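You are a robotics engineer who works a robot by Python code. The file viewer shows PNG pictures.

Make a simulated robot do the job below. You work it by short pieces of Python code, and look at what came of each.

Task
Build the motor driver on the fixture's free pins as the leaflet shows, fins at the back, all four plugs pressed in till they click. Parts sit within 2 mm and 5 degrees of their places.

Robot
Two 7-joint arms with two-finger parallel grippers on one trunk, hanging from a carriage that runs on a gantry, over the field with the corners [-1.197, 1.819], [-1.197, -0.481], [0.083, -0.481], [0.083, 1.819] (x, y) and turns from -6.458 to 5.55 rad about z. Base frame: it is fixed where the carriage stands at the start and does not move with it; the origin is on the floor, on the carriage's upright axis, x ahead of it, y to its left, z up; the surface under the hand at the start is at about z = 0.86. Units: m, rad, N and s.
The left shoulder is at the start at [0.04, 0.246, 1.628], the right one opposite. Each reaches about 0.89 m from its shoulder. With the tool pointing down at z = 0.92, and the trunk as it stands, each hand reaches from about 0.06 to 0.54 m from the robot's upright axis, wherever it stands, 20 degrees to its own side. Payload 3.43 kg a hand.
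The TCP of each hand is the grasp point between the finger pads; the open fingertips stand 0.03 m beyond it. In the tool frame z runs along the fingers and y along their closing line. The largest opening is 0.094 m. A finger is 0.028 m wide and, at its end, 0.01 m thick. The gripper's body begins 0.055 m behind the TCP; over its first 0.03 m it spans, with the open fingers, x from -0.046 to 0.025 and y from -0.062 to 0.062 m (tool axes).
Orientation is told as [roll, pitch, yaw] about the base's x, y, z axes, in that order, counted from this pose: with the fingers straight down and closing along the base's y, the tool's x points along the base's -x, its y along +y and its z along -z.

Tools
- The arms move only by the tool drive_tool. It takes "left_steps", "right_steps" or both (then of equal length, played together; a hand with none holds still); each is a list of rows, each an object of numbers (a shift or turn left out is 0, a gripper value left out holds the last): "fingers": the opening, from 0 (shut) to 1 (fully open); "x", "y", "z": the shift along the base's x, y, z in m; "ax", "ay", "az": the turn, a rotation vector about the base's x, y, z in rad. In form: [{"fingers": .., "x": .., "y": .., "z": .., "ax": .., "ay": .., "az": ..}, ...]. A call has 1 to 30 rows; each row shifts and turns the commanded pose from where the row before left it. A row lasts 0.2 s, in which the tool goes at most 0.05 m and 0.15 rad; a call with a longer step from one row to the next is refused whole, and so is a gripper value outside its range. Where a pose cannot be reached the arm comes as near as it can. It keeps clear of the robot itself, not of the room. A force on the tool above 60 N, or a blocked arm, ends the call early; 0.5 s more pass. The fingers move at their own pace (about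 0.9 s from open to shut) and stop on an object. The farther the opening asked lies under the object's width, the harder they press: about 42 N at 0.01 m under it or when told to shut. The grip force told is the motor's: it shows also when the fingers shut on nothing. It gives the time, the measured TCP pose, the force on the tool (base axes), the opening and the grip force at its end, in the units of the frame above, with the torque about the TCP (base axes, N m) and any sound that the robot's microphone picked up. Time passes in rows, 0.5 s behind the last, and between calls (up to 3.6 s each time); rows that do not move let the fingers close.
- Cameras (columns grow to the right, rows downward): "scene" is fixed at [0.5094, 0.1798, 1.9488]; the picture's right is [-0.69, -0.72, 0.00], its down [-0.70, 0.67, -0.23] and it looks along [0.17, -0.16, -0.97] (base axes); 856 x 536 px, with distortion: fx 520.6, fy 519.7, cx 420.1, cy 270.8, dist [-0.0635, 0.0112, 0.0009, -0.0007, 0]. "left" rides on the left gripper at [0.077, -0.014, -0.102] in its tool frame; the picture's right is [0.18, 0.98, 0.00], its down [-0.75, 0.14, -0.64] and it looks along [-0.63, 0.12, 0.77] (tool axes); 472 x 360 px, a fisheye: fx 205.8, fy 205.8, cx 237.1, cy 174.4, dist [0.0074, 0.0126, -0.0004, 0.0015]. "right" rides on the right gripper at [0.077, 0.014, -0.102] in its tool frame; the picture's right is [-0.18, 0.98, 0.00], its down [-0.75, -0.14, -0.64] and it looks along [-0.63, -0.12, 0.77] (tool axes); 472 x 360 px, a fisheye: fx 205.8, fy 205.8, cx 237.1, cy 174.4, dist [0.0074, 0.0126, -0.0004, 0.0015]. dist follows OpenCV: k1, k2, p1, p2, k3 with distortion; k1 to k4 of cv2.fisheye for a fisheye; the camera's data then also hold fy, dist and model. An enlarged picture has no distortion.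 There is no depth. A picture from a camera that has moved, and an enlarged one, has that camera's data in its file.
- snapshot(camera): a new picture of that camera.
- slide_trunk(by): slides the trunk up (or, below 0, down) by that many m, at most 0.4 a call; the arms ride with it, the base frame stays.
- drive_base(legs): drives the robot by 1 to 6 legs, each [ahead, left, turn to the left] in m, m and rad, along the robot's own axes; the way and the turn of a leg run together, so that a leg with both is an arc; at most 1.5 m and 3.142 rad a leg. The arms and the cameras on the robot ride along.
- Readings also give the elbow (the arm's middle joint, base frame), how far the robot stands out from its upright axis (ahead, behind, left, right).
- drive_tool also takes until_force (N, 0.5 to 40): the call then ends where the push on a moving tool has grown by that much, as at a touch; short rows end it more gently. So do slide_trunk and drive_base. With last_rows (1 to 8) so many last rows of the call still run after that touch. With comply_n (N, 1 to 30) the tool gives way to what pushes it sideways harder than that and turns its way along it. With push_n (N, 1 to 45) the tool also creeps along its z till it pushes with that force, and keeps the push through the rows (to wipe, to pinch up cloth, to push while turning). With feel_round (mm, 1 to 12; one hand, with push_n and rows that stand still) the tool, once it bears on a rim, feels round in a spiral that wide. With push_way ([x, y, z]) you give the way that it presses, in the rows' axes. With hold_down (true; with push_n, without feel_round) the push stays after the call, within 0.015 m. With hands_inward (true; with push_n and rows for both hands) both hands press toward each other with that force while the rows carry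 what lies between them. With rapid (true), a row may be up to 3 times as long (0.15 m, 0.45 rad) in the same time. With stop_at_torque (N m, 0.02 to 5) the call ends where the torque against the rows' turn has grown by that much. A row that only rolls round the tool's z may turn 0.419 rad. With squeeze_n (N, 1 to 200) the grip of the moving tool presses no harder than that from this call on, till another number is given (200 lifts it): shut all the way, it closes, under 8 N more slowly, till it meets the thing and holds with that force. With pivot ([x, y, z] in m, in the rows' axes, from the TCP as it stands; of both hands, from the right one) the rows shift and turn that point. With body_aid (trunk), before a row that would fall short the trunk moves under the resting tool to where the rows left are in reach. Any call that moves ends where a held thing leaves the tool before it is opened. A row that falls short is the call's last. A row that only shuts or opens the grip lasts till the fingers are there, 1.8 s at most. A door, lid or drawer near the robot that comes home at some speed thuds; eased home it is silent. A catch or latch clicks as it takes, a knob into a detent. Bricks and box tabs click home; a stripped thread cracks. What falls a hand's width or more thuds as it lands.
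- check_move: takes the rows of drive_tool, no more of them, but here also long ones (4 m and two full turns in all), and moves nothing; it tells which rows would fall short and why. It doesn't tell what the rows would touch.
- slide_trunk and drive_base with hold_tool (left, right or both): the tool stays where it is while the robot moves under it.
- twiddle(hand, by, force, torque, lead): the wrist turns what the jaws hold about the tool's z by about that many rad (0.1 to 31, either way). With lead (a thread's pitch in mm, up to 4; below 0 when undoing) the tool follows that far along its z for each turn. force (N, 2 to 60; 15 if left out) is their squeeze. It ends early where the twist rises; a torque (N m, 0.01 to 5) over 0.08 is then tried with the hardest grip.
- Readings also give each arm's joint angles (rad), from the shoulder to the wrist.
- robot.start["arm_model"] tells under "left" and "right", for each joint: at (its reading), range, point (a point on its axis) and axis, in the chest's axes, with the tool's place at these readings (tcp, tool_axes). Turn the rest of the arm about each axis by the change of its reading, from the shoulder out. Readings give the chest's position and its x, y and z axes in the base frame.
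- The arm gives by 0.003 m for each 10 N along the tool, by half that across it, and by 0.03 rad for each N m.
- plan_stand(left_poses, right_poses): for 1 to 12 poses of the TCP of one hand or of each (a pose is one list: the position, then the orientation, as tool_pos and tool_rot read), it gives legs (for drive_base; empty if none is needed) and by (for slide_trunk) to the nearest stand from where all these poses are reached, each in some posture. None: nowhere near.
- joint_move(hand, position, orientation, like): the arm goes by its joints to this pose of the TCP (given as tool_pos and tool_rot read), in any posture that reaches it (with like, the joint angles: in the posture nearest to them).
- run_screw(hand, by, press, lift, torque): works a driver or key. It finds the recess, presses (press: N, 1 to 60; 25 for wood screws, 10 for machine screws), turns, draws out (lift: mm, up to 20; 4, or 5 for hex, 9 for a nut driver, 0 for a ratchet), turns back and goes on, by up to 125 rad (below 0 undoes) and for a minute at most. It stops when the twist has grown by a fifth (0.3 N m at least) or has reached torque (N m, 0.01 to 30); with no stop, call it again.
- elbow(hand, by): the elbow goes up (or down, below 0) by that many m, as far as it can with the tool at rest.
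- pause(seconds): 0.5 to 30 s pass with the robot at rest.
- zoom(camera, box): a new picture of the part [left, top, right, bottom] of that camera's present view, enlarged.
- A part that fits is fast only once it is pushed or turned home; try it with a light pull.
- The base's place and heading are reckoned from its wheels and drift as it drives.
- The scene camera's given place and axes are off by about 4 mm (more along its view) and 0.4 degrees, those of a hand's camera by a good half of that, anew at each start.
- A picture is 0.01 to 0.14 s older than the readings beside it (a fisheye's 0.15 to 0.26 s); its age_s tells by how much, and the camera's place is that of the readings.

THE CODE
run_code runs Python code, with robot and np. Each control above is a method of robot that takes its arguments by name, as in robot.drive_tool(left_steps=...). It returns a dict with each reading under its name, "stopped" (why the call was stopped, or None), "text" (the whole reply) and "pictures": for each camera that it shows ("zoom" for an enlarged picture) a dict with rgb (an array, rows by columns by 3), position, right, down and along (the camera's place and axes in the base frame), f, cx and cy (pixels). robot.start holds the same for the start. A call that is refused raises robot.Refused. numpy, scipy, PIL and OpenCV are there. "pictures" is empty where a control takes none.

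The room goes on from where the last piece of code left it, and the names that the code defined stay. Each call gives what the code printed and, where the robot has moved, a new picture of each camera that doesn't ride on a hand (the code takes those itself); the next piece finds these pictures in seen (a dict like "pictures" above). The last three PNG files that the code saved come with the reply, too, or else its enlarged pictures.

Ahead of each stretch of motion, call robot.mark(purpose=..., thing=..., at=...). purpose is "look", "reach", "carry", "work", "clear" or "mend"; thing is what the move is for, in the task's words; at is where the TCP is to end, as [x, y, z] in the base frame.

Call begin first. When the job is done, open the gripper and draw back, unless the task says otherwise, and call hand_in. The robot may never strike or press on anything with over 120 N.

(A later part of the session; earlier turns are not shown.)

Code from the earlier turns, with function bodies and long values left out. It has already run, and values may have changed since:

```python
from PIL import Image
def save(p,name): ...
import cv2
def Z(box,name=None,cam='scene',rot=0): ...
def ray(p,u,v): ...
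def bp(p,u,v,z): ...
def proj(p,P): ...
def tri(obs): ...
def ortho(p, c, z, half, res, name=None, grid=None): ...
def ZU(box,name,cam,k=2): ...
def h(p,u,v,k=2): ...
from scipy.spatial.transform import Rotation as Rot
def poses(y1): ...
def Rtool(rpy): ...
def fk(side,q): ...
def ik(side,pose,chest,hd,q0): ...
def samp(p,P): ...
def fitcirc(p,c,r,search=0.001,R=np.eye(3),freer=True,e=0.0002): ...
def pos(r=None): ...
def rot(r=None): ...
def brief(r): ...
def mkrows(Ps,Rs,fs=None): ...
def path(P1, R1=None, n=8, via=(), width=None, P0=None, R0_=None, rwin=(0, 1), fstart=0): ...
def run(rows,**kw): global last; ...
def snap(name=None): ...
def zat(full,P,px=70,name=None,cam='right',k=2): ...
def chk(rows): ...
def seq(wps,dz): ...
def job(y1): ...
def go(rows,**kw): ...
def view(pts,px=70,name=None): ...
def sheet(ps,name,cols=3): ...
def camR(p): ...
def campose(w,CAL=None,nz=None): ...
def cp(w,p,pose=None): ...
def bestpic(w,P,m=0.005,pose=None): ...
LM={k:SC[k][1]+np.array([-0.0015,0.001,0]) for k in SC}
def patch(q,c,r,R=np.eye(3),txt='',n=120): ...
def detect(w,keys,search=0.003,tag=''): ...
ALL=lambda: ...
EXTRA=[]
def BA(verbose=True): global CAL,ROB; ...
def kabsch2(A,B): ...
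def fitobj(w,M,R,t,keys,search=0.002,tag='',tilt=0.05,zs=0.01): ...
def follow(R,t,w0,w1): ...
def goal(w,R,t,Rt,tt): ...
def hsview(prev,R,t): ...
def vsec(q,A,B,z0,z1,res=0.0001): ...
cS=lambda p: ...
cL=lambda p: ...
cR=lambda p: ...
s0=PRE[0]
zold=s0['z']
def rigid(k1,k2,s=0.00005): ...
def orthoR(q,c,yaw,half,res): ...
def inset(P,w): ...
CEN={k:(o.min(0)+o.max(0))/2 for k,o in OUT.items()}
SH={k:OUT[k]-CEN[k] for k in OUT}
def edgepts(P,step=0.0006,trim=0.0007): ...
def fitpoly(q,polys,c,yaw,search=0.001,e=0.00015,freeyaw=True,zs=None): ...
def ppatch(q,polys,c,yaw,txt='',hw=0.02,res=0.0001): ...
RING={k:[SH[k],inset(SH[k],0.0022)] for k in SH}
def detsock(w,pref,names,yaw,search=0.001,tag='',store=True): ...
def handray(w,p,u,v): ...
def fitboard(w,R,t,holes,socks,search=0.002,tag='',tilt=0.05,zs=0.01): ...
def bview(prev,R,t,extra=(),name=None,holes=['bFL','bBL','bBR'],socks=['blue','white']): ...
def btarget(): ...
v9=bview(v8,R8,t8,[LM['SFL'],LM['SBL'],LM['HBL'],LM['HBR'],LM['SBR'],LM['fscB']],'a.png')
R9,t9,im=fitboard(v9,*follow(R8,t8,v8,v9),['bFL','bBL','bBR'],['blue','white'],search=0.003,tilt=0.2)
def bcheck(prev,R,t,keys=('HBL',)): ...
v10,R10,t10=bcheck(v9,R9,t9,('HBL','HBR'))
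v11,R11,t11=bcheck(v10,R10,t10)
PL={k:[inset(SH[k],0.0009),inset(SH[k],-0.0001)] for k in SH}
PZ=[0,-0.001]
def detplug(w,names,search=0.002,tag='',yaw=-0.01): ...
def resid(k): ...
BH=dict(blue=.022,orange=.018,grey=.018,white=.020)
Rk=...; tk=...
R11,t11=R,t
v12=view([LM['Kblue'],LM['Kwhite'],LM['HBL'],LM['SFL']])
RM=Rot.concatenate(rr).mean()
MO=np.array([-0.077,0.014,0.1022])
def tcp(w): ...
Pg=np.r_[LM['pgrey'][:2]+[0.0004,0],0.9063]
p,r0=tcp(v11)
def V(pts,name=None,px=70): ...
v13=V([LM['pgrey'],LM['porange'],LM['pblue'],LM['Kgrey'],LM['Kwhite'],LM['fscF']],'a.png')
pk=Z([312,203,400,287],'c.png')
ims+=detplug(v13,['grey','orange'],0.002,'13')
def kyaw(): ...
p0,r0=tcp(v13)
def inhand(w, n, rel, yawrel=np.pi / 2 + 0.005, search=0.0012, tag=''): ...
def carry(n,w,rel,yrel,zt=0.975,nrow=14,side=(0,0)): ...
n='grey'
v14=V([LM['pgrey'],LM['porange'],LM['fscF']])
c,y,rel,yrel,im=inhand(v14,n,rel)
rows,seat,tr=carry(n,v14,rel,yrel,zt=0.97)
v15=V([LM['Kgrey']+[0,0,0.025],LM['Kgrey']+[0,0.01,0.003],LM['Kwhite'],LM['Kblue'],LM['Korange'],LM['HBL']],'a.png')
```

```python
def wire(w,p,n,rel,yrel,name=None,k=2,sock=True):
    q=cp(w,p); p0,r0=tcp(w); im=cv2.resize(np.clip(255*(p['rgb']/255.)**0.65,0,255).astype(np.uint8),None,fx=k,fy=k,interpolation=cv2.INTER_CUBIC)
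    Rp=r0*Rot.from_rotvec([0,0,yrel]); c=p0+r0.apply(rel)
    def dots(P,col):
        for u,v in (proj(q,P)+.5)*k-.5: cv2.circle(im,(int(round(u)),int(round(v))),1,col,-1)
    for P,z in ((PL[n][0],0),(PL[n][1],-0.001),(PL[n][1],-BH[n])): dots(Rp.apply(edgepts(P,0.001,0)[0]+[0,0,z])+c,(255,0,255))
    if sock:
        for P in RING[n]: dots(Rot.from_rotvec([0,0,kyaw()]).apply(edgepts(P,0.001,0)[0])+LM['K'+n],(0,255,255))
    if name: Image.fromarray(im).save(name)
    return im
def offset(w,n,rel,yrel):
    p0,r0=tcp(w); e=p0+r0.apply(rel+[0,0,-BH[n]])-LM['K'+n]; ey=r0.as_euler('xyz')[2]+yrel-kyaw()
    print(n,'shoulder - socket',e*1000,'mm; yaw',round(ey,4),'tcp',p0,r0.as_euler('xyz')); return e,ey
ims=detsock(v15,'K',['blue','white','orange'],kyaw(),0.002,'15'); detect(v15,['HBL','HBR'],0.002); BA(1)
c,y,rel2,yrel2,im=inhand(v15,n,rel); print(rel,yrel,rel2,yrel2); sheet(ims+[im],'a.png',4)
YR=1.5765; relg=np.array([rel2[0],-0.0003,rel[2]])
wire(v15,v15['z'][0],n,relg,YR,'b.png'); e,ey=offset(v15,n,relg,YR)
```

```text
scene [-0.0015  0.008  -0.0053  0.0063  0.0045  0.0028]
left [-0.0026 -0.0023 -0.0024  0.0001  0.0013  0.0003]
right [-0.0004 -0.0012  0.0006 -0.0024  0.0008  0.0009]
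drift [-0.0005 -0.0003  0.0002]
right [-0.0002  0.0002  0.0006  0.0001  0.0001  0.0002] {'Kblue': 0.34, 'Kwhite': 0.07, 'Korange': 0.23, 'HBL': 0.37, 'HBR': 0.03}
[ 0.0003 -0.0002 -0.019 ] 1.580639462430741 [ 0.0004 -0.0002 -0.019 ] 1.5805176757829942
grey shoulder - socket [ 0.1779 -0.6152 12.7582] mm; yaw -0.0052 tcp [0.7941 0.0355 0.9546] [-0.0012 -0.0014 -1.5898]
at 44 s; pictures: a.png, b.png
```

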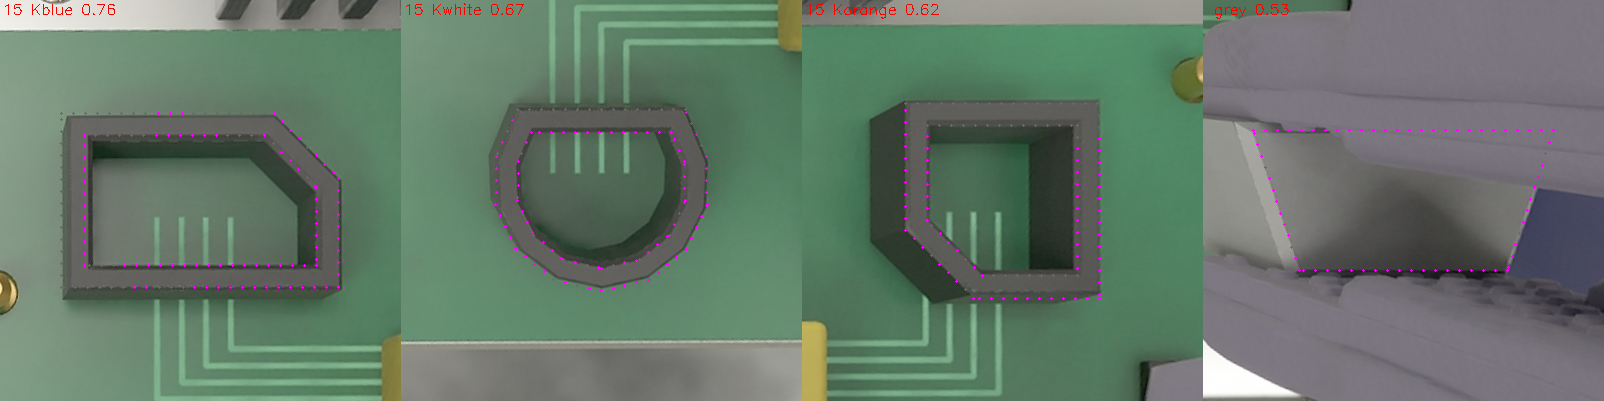

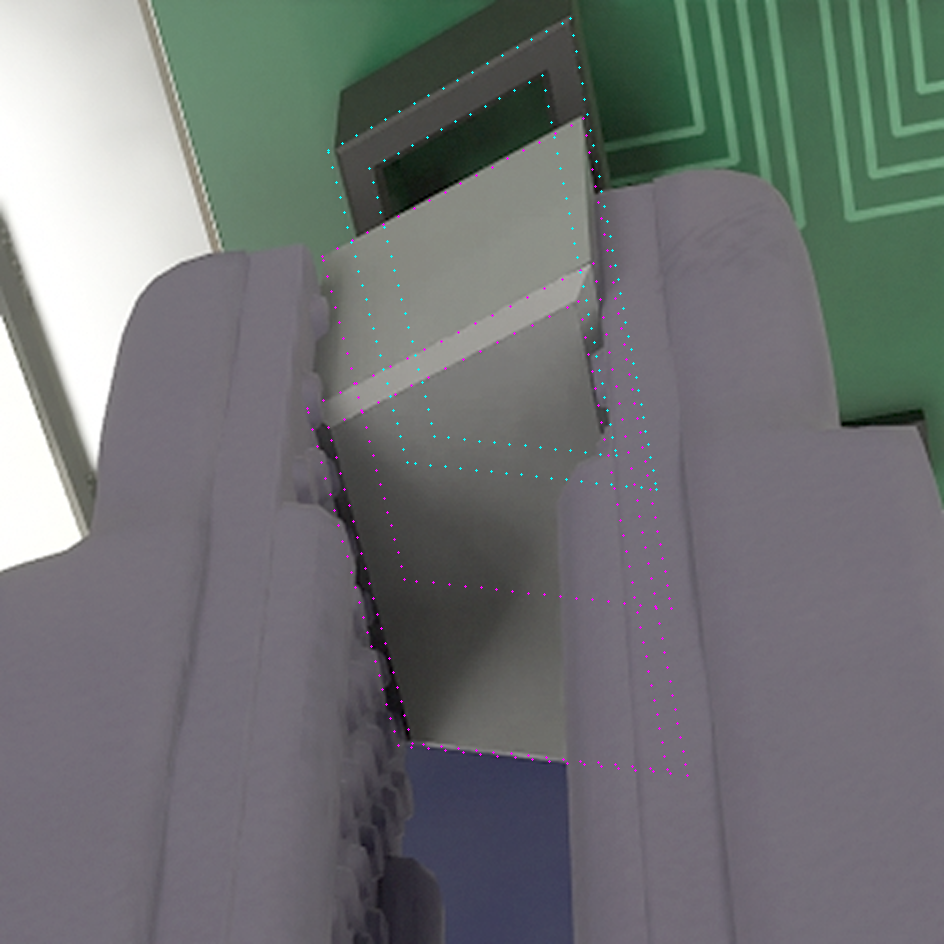

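```python
def prof(w,nn):
    q=bestpic(w,LM['K'+nn],0.012); return cv2.resize(orthoR(q,LM['K'+nn],kyaw(),(0.013,0.017),0.00005),None,fx=1,fy=1)
a=[prof(v15,'blue'),prof(v15,'white'),prof(v15,'orange'),prof(v12,'blue')]
for im,nn in zip(a,['blue','white','orange','blue']):
    im[:]=np.clip((im.astype(float)-40)*2.2,0,255).astype(np.uint8)
    for P in RING[nn]:
        for x in edgepts(P,0.0012,0.0)[0]: cv2.circle(im,(int(round((.017-x[1])/.00005)),int(round((.013-x[0])/.00005))),1,(255,0,255),-1)
sheet(a,'a.png',2)
```

```text
at 44 s; pictures: a.png
```

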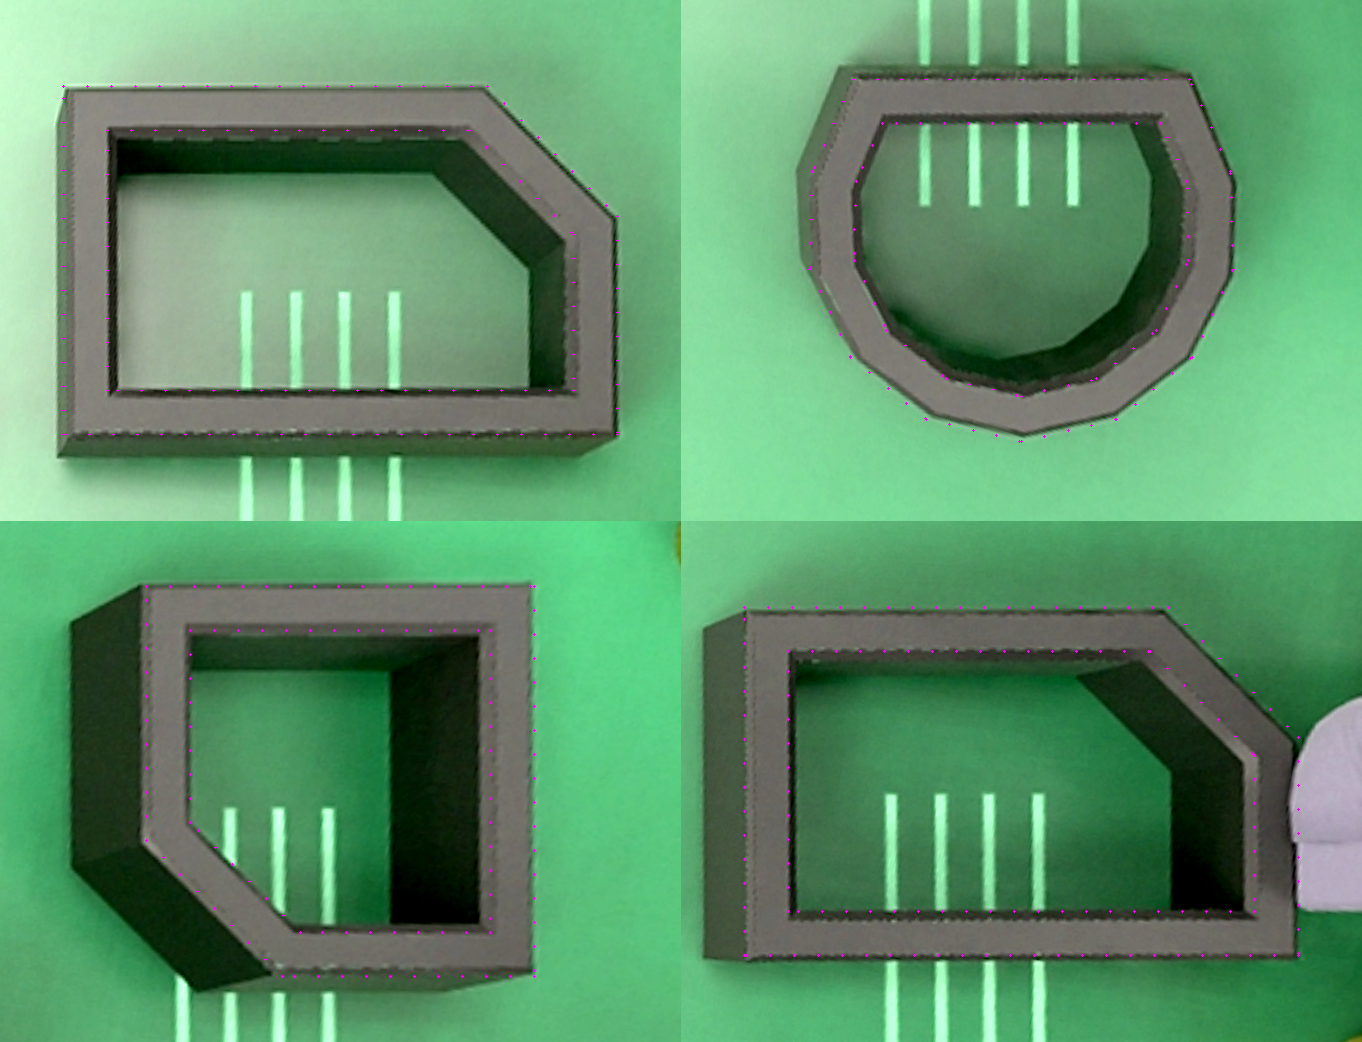

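```python
go([dict(y=0.00055,z=-0.001,az=0.004)]+[dict(z=-0.002)]*8,until_force=8)
def plugview(n,lands,name='b.png'):
    w=V([LM['K'+n]+[0,0.003,0.014],LM['HBL']]+[LM['K'+k] for k in lands])
    detsock(w,'K',lands,kyaw(),0.0015,''); detect(w,['HBL'],0.002); BA(False); return w
v16=plugview(n,['blue','white','orange'])
c,y,rel2,yrel2,im=inhand(v16,n,relg); print(rel2,yrel2)
wire(v16,v16['z'][0],n,relg,YR,'b.png'); e,ey=offset(v16,n,relg,YR)
```

```text
t 45.8 pos [0.7928, 0.0357, 0.9461] rot [-0.003, -0.003, -1.591] F [-0.2, 0.3, -0.5] T [0.01, -0.01, 0.0] w 0.0142 g 42.0 stop stopped in row 8 (right hand): the force on the tool changed by as much as was asked; the commanded pose now lies on the row's line, as far along as the tool got
  q [0.213, 0.244, 0.764, 1.318, 0.316, -1.646, 1.435] chest [0.0758, 0.1008, 1.4532]
  > right joints allow a turn about the tool's z of: [2.618, -6.109]
  > stopped in row 8 (right hand): the force on the tool changed by as much as was asked; the commanded pose now lies on the row's line, as far along as the tool got
[ 0.0004 -0.0002 -0.019 ] 1.5804495217910177
grey shoulder - socket [ 0.3597 -0.5472  3.6708] mm; yaw -0.0065 tcp [0.7943 0.0356 0.9456] [-0.0025 -0.0009 -1.5901]
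at 46 s; pictures: scene, b.png
```

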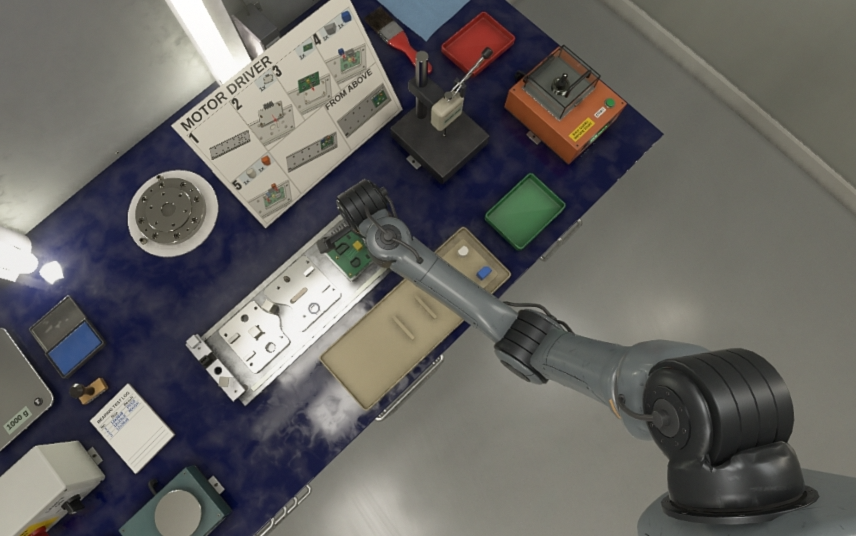

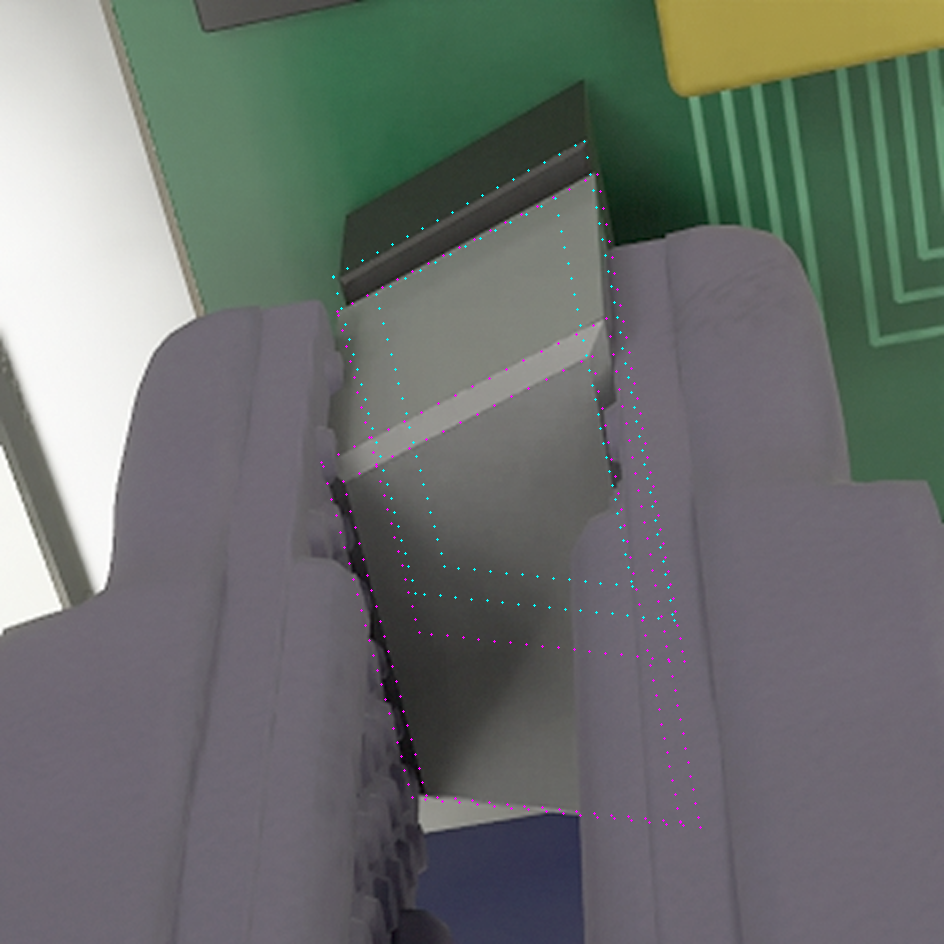

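```python
robot.mark(purpose='work',thing='grey plug',at=[float(x) for x in seat])
go([dict(z=0.0)]*4,push_n=25)
v17=plugview(n,['blue','white','orange'])
c,y,rel2,yrel2,im=inhand(v17,n,relg); print(rel2,yrel2)
wire(v17,v17['z'][0],n,relg,YR,'b.png'); e,ey=offset(v17,n,relg,YR)
```

```text
t 46.7 pos [0.7944, 0.0374, 0.9409] rot [-0.005, -0.002, -1.592] F [-9.4, -0.4, 23.0] T [-0.07, 0.3, -0.02] w 0.0142 g 41.4 stop None
  q [0.216, 0.244, 0.764, 1.3, 0.318, -1.634, 1.433] chest [0.0754, 0.0997, 1.4534]
  > right_mean force: [-5.02, -0.7, 13.66]
  > right joints allow a turn about the tool's z of: [3.84, -6.283]
  > heard: snap
[ 0.0003 -0.0003 -0.019 ] 1.5794500372627247
grey shoulder - socket [ 0.2526 -0.4734 -0.6792] mm; yaw -0.011 tcp [0.7943 0.0356 0.9413] [-0.003  -0.0014 -1.5934]
at 47 s; pictures: scene, b.png
```

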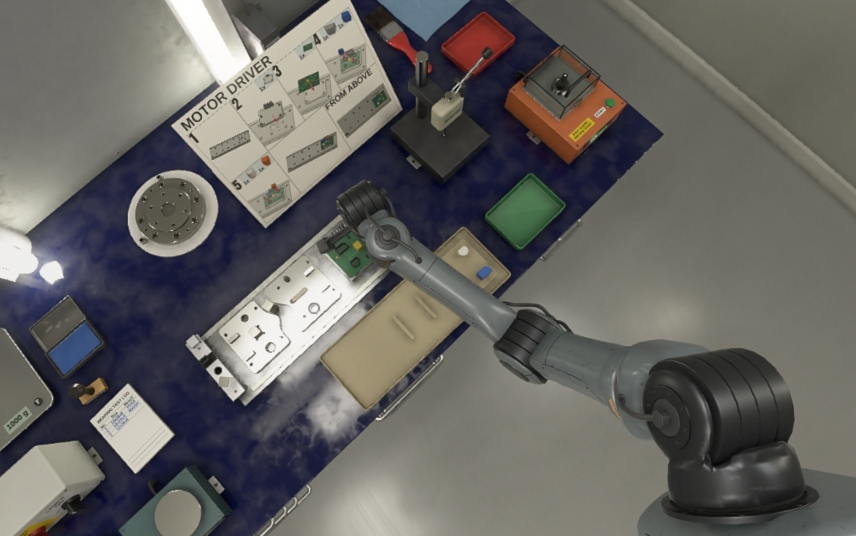

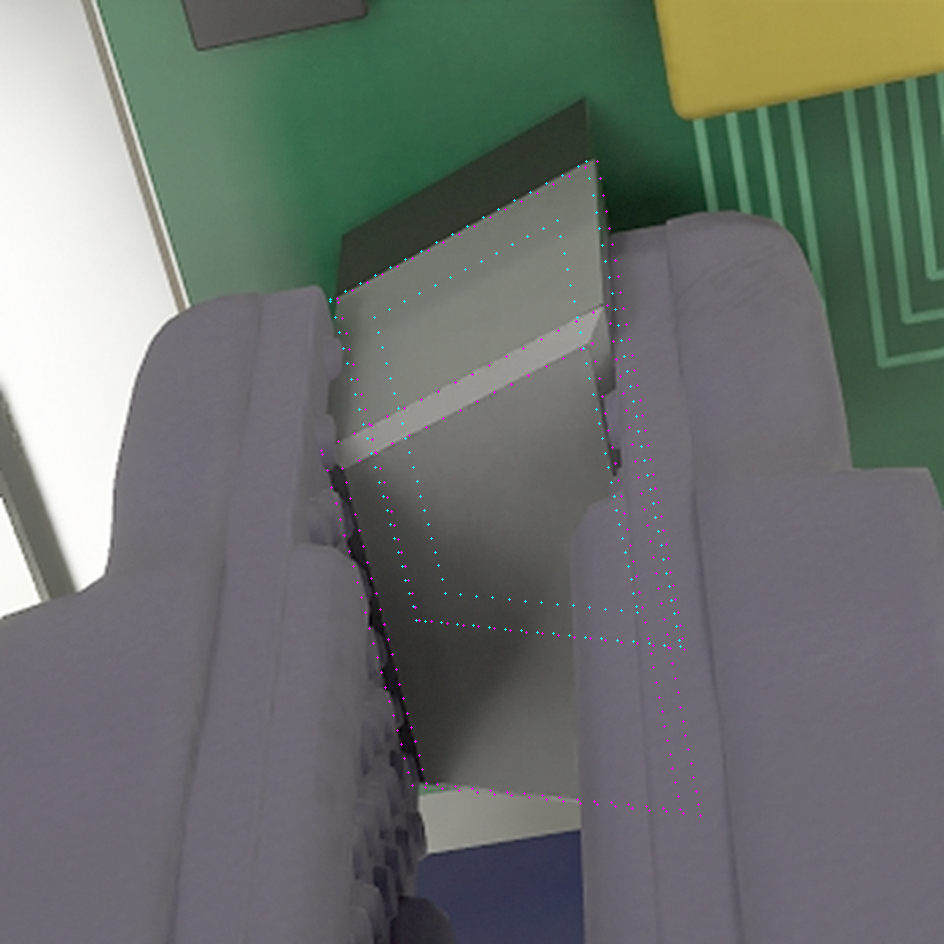

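```python
r=robot.snapshot(camera='right'); print(r['text'], list(r.keys()))
last=robot.pause(seconds=0.5); brief(last)
```

```text
taken ['stopped', 'text', 'taken', 'pictures']
t 47.2 pos [0.7944, 0.0374, 0.9409] rot [-0.005, -0.002, -1.592] F [-8.3, -1.5, 24.5] T [-0.08, 0.26, 0.02] w 0.0142 g 41.5 stop None
  q [0.216, 0.244, 0.764, 1.302, 0.318, -1.635, 1.433] chest [0.0755, 0.0997, 1.4531]
  > right_mean force: [-8.4, -0.61, 23.42]
at 47 s; pictures: scene
```

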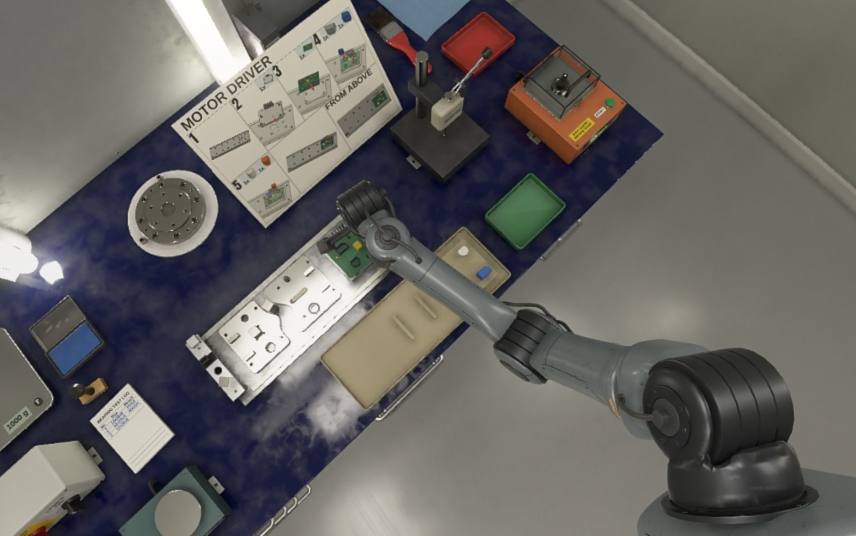

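```python
robot.mark(purpose='clear',thing='grey plug',at=[float(x) for x in seat])
go([dict(z=0.0025),dict(z=0.002)])
```

```text
t 47.9 pos [0.7943, 0.0373, 0.9409] rot [-0.003, 0.0, -1.592] F [-5.1, -0.2, 13.4] T [-0.06, 0.18, 0.0] w 0.0142 g 41.7 stop None
  q [0.216, 0.243, 0.766, 1.304, 0.319, -1.634, 1.429] chest [0.0753, 0.1, 1.453]
  > right joints allow a turn about the tool's z of: [3.84, -6.283]
at 48 s; pictures: scene
```

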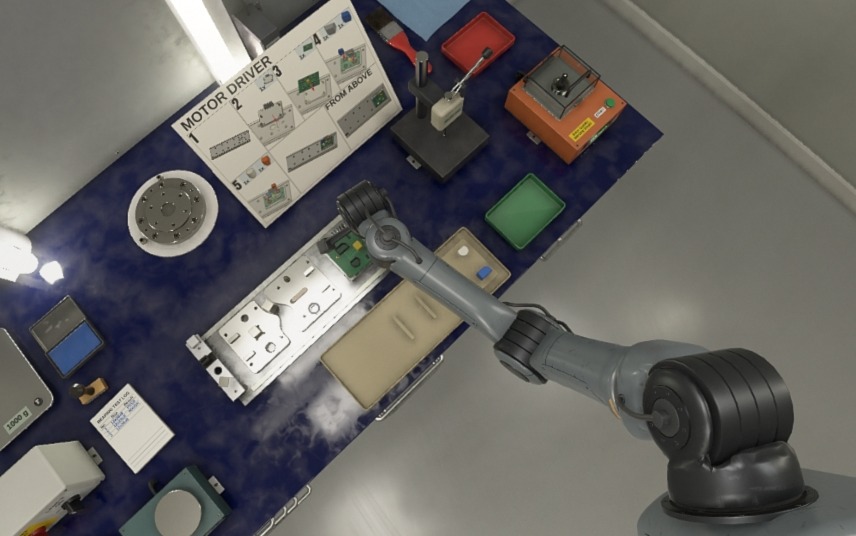

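```python
go([dict(z=0.003),dict(z=0.0027),dict(fingers=0.030/0.094)])
def fetch(n,w,zg,zt=0.975,nrow=16):
    p,r0=tcp(w); R1=Rot.from_rotvec([0,0,-0.013-YR]); Pg=np.r_[(LM['p'+n]-R1.apply([0,-0.0003,0]))[:2],zg]; mid=(p+Pg)/2
    rows=path(Pg,R1,n=nrow,via=[np.r_[p[:2],zt],np.r_[p[:2],zt+0.005],np.r_[p[:2],zt+0.005],np.r_[mid[:2],zt+0.005],np.r_[Pg[:2],0.96],np.r_[Pg[:2],0.955],np.r_[Pg[:2],0.945]],P0=p,R0_=r0)
    return rows,Pg,p+np.cumsum([[r['x'],r['y'],r['z']] for r in rows],0)
v18=plugview('grey',['blue','white','orange'])
def seated(w,n):
    P=LM['K'+n]+[0,0,BH[n]]; q=bestpic(w,P,0.008); c,y,s=fitpoly(q,PL[n],P,kyaw(),0.0015,zs=PZ); print(n,'top - expected',(c-P)*1000,y-kyaw()); return ppatch(q,PL[n][:1],c,y,n)
seated(v18,'grey')
n='blue'; rows,Pg,tr=fetch(n,v18,0.9085); print(tr)
robot.mark(purpose='reach',thing='blue plug',at=[float(x) for x in Pg])
go(rows)
v19=V([LM['pblue'],LM['porange'],LM['pwhite'],LM['fscF']],'a.png'); sheet(v19['z']+v18['z'][:1],'b.png',3)
pk=Z([312,203,400,287],'c.png')
```

```text
t 48.9 pos [0.793, 0.0353, 0.942] rot [-0.003, -0.003, -1.592] F [-0.6, 0.4, 0.3] T [0.03, -0.01, 0.02] w 0.0303 g 0.1 stop None
  q [0.213, 0.243, 0.768, 1.309, 0.321, -1.635, 1.428] chest [0.0751, 0.0999, 1.453]
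  > right joints allow a turn about the tool's z of: [3.84, -6.283]
grey top - expected [ 0.049  -0.0335  0.    ] -0.013700000314802365
[[ 0.7941  0.0353  0.9478]
 [ 0.7934  0.0349  0.9624]
 [ 0.7799  0.0262  0.9743]
 [ 0.7619  0.0147  0.9758]
 [ 0.7438  0.0031  0.9755]
 [ 0.7257 -0.0085  0.9744]
 [ 0.7076 -0.02    0.9728]
 [ 0.6896 -0.0316  0.9707]
 [ 0.6716 -0.0431  0.9682]
 [ 0.6536 -0.0546  0.9652]
 [ 0.6358 -0.066   0.9614]
 [ 0.6182 -0.0773  0.9563]
 [ 0.6017 -0.0878  0.9476]
 [ 0.5937 -0.0929  0.9291]
 [ 0.5933 -0.0931  0.9145]
 [ 0.5933 -0.0931  0.9085]]
t 52.5 pos [0.591, -0.0915, 0.9086] rot [-0.001, -0.002, -1.582] F [-0.3, 0.2, -0.1] T [0.01, -0.01, -0.02] w 0.0303 g 0.0 stop None
  q [-0.126, -0.223, 1.103, 1.859, 0.36, -1.606, 1.061] chest [0.0751, 0.1, 1.4531]
  > right joints allow a turn about the tool's z of: [2.618, -0.349]
at 52 s; pictures: scene, a.png, b.png, c.png
```

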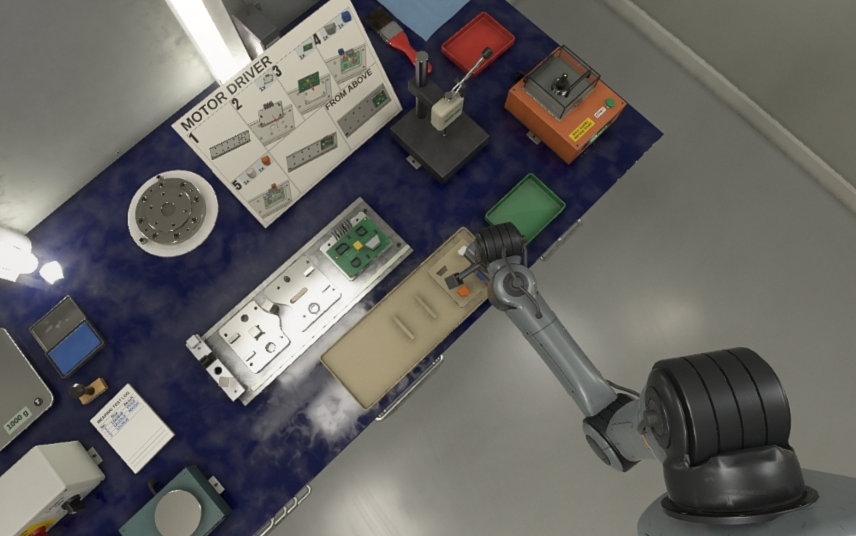

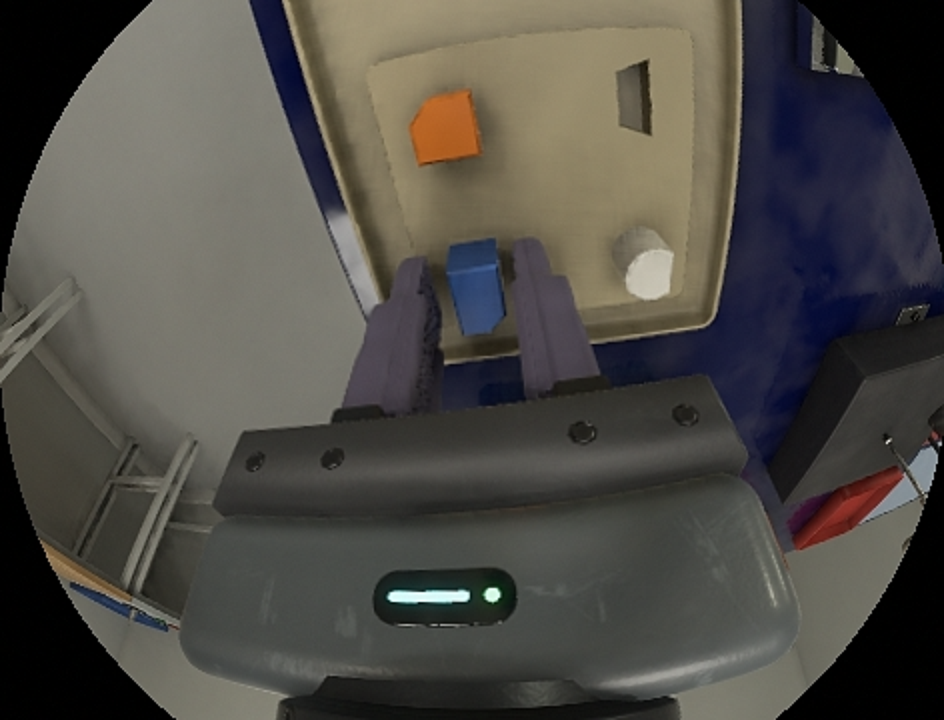

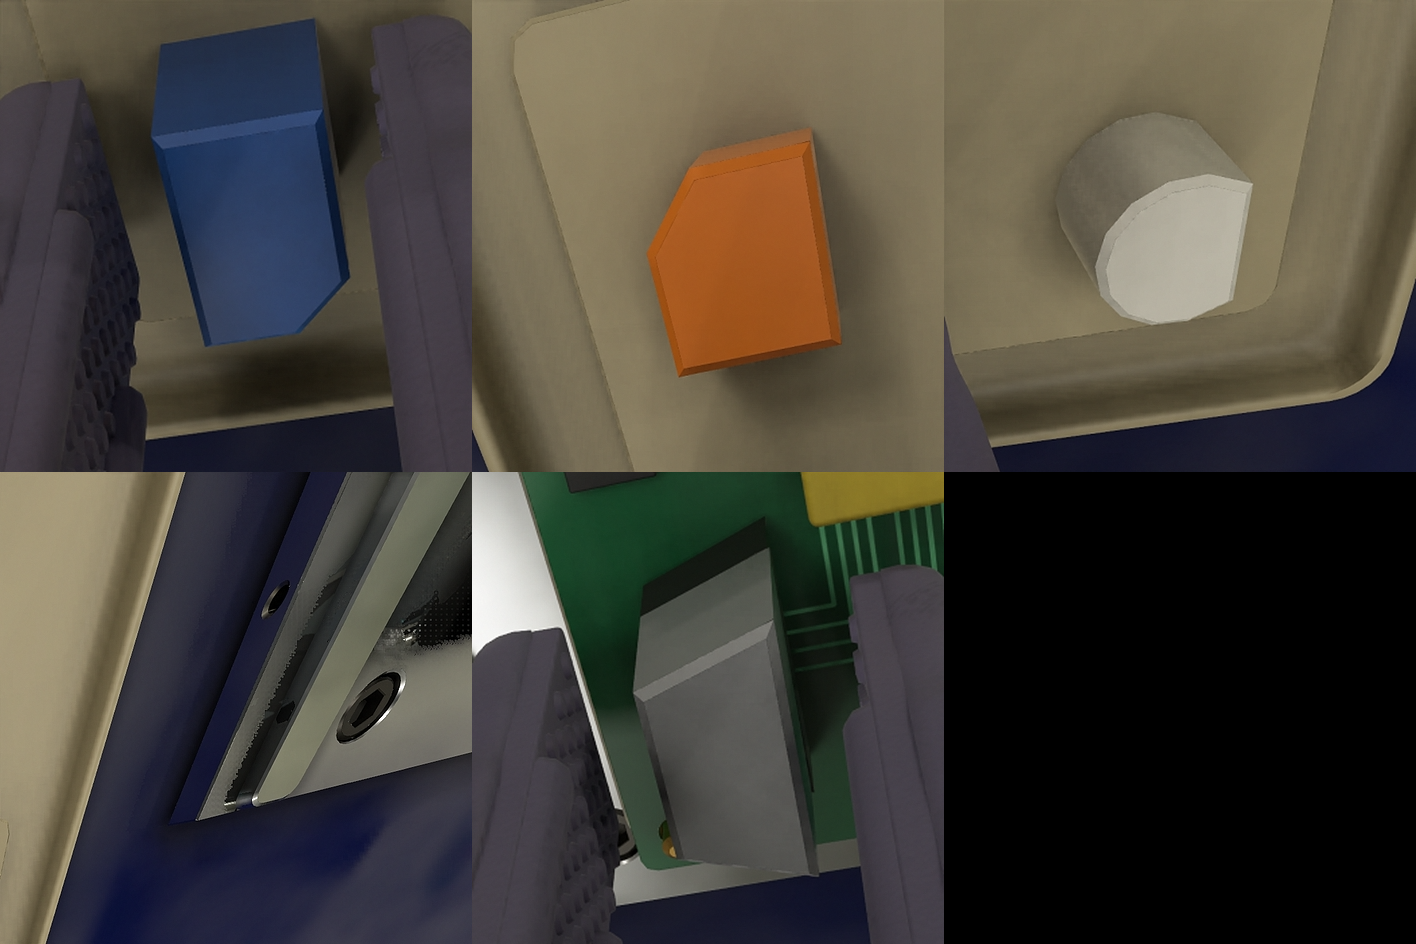

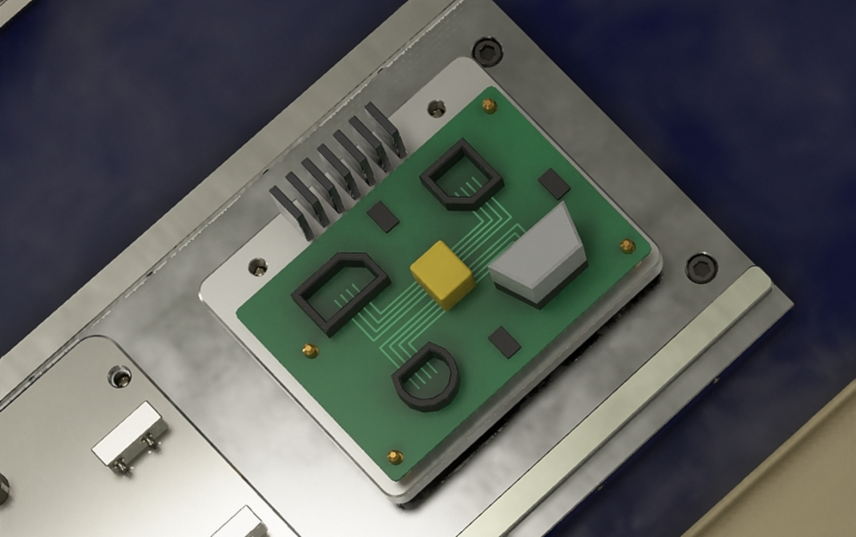

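```python
ims=detplug(v19,['blue','orange','white'],0.002,'19'); detect(v19,['fscF'],0.002); BA(1); sheet(ims,'a.png',3)
p0,r0=tcp(v19); rel=r0.inv().apply(LM['p'+n]-p0); print(rel,p0,r0.as_euler('xyz'))
for k in SH: print(k,LM['p'+k],resid('p'+k))
rows,seat,tr=carry(n,v19,rel,YR,zt=0.988,nrow=18,side=(-0.01,0.015)); print(tr,seat,chk(rows))
```

```text
scene [-0.0012  0.0087 -0.0048  0.0069  0.0045  0.0025]
left [-0.0031 -0.0024 -0.0025  0.0001  0.0018  0.0004]
right [-0.0006 -0.0011  0.0005 -0.0023  0.0012  0.0007]
drift [-0.0001 -0.0003  0.0003]
right [-0.0013 -0.0001  0.001   0.0003 -0.0006  0.0015] {'pblue': 0.02, 'porange': 0.05, 'pwhite': 0.05, 'fscF': 0.02}
[ 0.0017  0.0006 -0.0185] [ 0.5927 -0.0915  0.9098] [ 0.0021  0.0024 -1.582 ]
blue [ 0.5933 -0.0931  0.8913] [('scene', 0.03), ('right', 0.07), ('right', 0.02)]
orange [ 0.5941 -0.0331  0.8871] [('scene', 0.04), ('left', 0.14), ('right', 0.03), ('right', 0.06), ('right', 0.06), ('right', 0.02), ('right', 0.05)]
grey [ 0.6582 -0.034   0.8872] [('scene', 0.05), ('left', 0.13), ('right', 0.13), ('right', 0.18), ('right', 0.06), ('right', 0.02), ('right', 0.05)]
white [ 0.6557 -0.0942  0.889 ] [('scene', 0.03), ('left', 0.16), ('right', 0.05)]
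[[ 0.5927 -0.0915  0.9161]
 [ 0.5931 -0.0911  0.9312]
 [ 0.6018 -0.0834  0.9494]
 [ 0.6173 -0.0702  0.9587]
 [ 0.6338 -0.0565  0.9649]
 [ 0.6507 -0.0428  0.9698]
 [ 0.6679 -0.0291  0.974 ]
 [ 0.6853 -0.0155  0.9775]
 [ 0.7029 -0.002   0.9805]
 [ 0.7207  0.0113  0.9831]
 [ 0.7386  0.0246  0.9851]
 [ 0.7566  0.0377  0.9866]
 [ 0.7748  0.0506  0.9873]
 [ 0.7932  0.0634  0.9871]
 [ 0.8116  0.0758  0.985 ]
 [ 0.8293  0.0873  0.9781]
 [ 0.8354  0.091   0.9653]
 [ 0.8355  0.0911  0.959 ]] [0.8355 0.0911 0.9455] every row is in reach
at 52 s; pictures: scene, a.png
```

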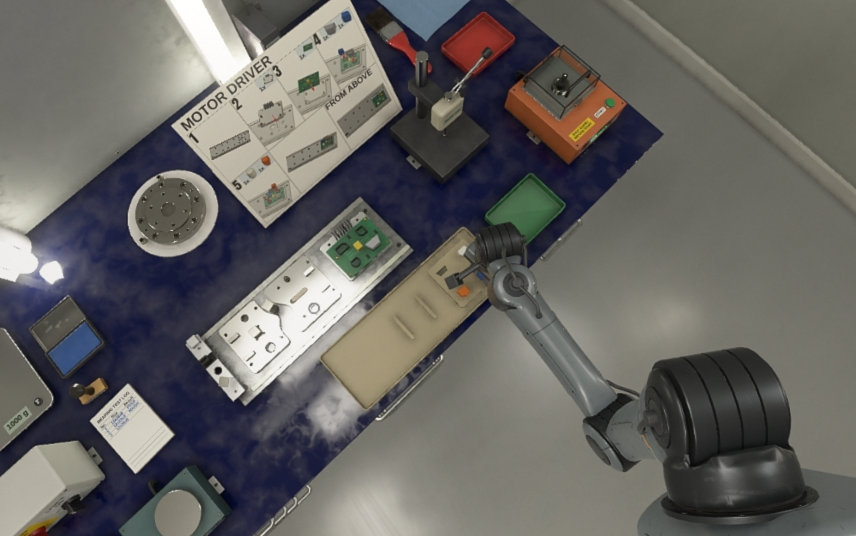

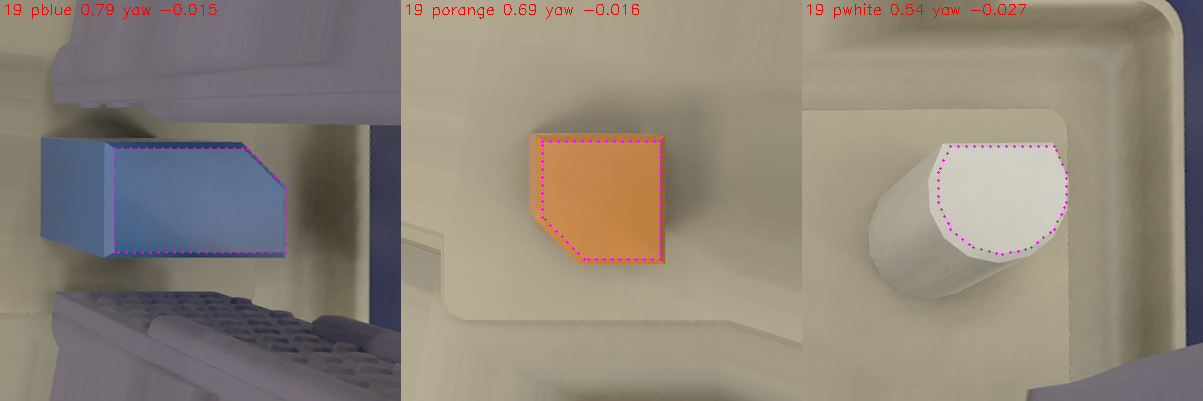

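```python
go([dict(x=0.0009,fingers=0.0),dict(fingers=0.0)])
v20=V([LM['pblue'],LM['porange'],LM['pwhite'],LM['fscF']]); detect(v20,['fscF'],0.002); detplug(v20,['orange','white'],0.002); BA(False)
p0,r0=tcp(v20); rel=r0.inv().apply(LM['p'+n]-p0); print(rel)
c,y,rel,yrel,im=inhand(v20,n,rel); print(c,y,rel,yrel)
rows,seat,tr=carry(n,v20,rel,YR,zt=0.988,nrow=17,side=(-0.01,0.015))
robot.mark(purpose='carry',thing='blue plug',at=[float(x) for x in seat])
go(rows)
v21=V([LM['K'+n]+[0,0,0.024],LM['K'+n]+[0,0.012,0.0],LM['Kwhite'],LM['HBL'],LM['Kgrey']+[0,0,.018],LM['SFL']],'a.png',px=76); sheet(v21['z'],'b.png',3)
```

```text
t 53.4 pos [0.5927, -0.0925, 0.9084] rot [-0.001, -0.002, -1.582] F [0.5, 0.1, -1.2] T [0.04, -0.01, -0.03] w 0.0163 g 41.8 stop None
  q [-0.124, -0.222, 1.107, 1.857, 0.36, -1.606, 1.059] chest [0.0751, 0.1, 1.4531]
  > right joints allow a turn about the tool's z of: [2.618, -0.349]
[ 0.0013 -0.0004 -0.0173]
[ 0.5931 -0.0938  0.8913] -0.016589145796083588 [ 0.002  -0.0005 -0.0173] 1.566464426581731
t 57.3 pos [0.836, 0.0922, 0.9581] rot [0.001, -0.002, -1.582] F [0.5, 1.1, -0.1] T [0.0, 0.0, -0.04] w 0.0162 g 42.3 stop None
  q [0.382, 0.323, 0.651, 1.098, 0.328, -1.593, 1.492] chest [0.0751, 0.0999, 1.4535]
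  > right joints allow a turn about the tool's z of: [3.665, -6.283]
at 57 s; pictures: scene, a.png, b.png
```

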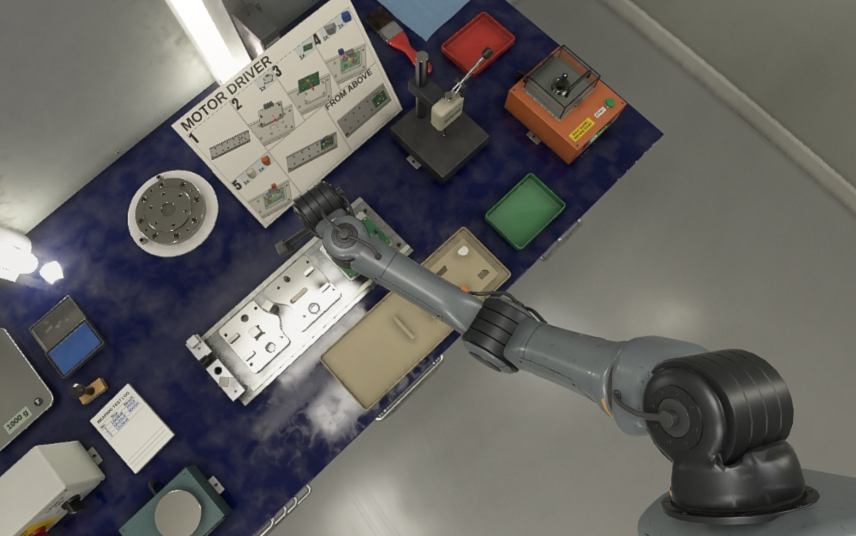

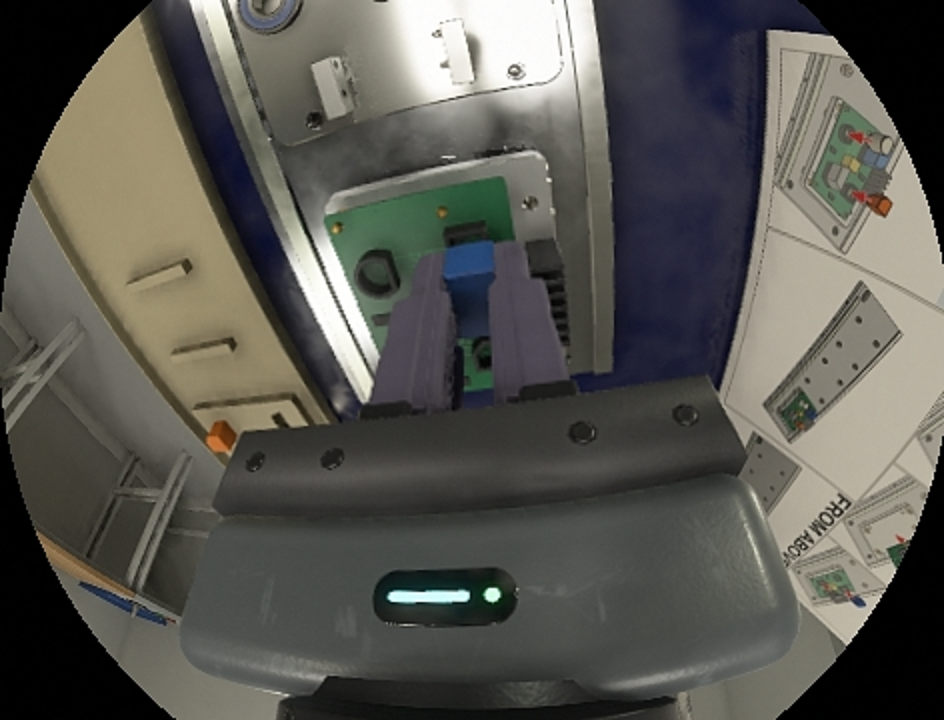

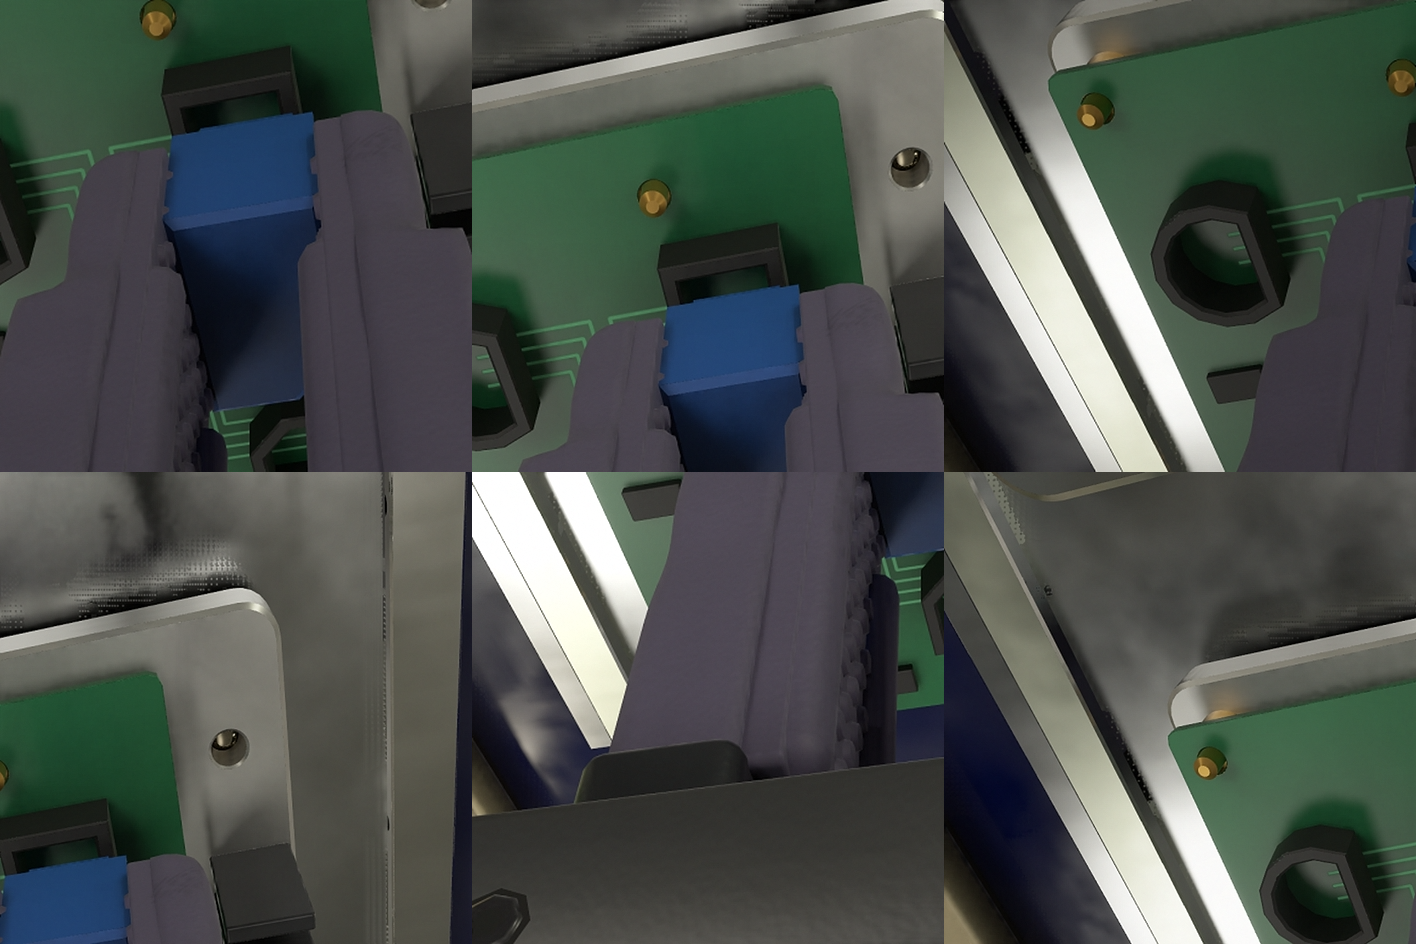

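```python
ims=detsock(v21,'K',['white'],kyaw(),0.002,'21'); detect(v21,['HBL'],0.002)
v21['z'].append(zat(v21['full'],LM['porange'],50)); ims+=detplug(v21,['orange'],0.003); BA(3)
c,y,rel2,yrel2,im=inhand(v21,n,rel); print(rel,yrel,rel2,yrel2); sheet(ims+[im],'a.png',3)
relg=np.array([rel2[0],-0.00035,rel[2]])
wire(v21,v21['z'][0],n,relg,YR,'b.png'); e,ey=offset(v21,n,relg,YR)
wire(v20,v20['z'][0],n,relg,YR,'c.png',sock=False);
```

```text
scene [-0.0014  0.0088 -0.005   0.007   0.0047  0.0027]
left [-0.0029 -0.0025 -0.0025 -0.      0.0014  0.0004]
right [-0.0006 -0.0012  0.0005 -0.0021  0.001   0.0009]
drift [-0.0001 -0.0003  0.0003]
right [-0.0014 -0.0002  0.0011  0.0001 -0.0004  0.0014] {'pblue': 0.03, 'porange': 0.04, 'pwhite': 0.08, 'fscF': 0.04}
right [ 0.0005  0.0004 -0.0001  0.0006 -0.0004  0.0011] {'fscF': 0.02, 'porange': 0.03, 'pwhite': 0.06}
right [-0.      0.001  -0.0007  0.0006  0.0007 -0.0012] {'Kwhite': 0.07, 'HBL': 0.06, 'porange': 0.06}
[ 0.002  -0.0005 -0.0173] 1.566464426581731 [ 0.0018 -0.0005 -0.0173] 1.5693401682143342
blue shoulder - socket [ 2.0925 -0.0704 13.2214] mm; yaw -0.002 tcp [0.8384 0.0912 0.9576] [ 0.0012 -0.0003 -1.5826]
at 57 s; pictures: a.png, b.png, c.png
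```

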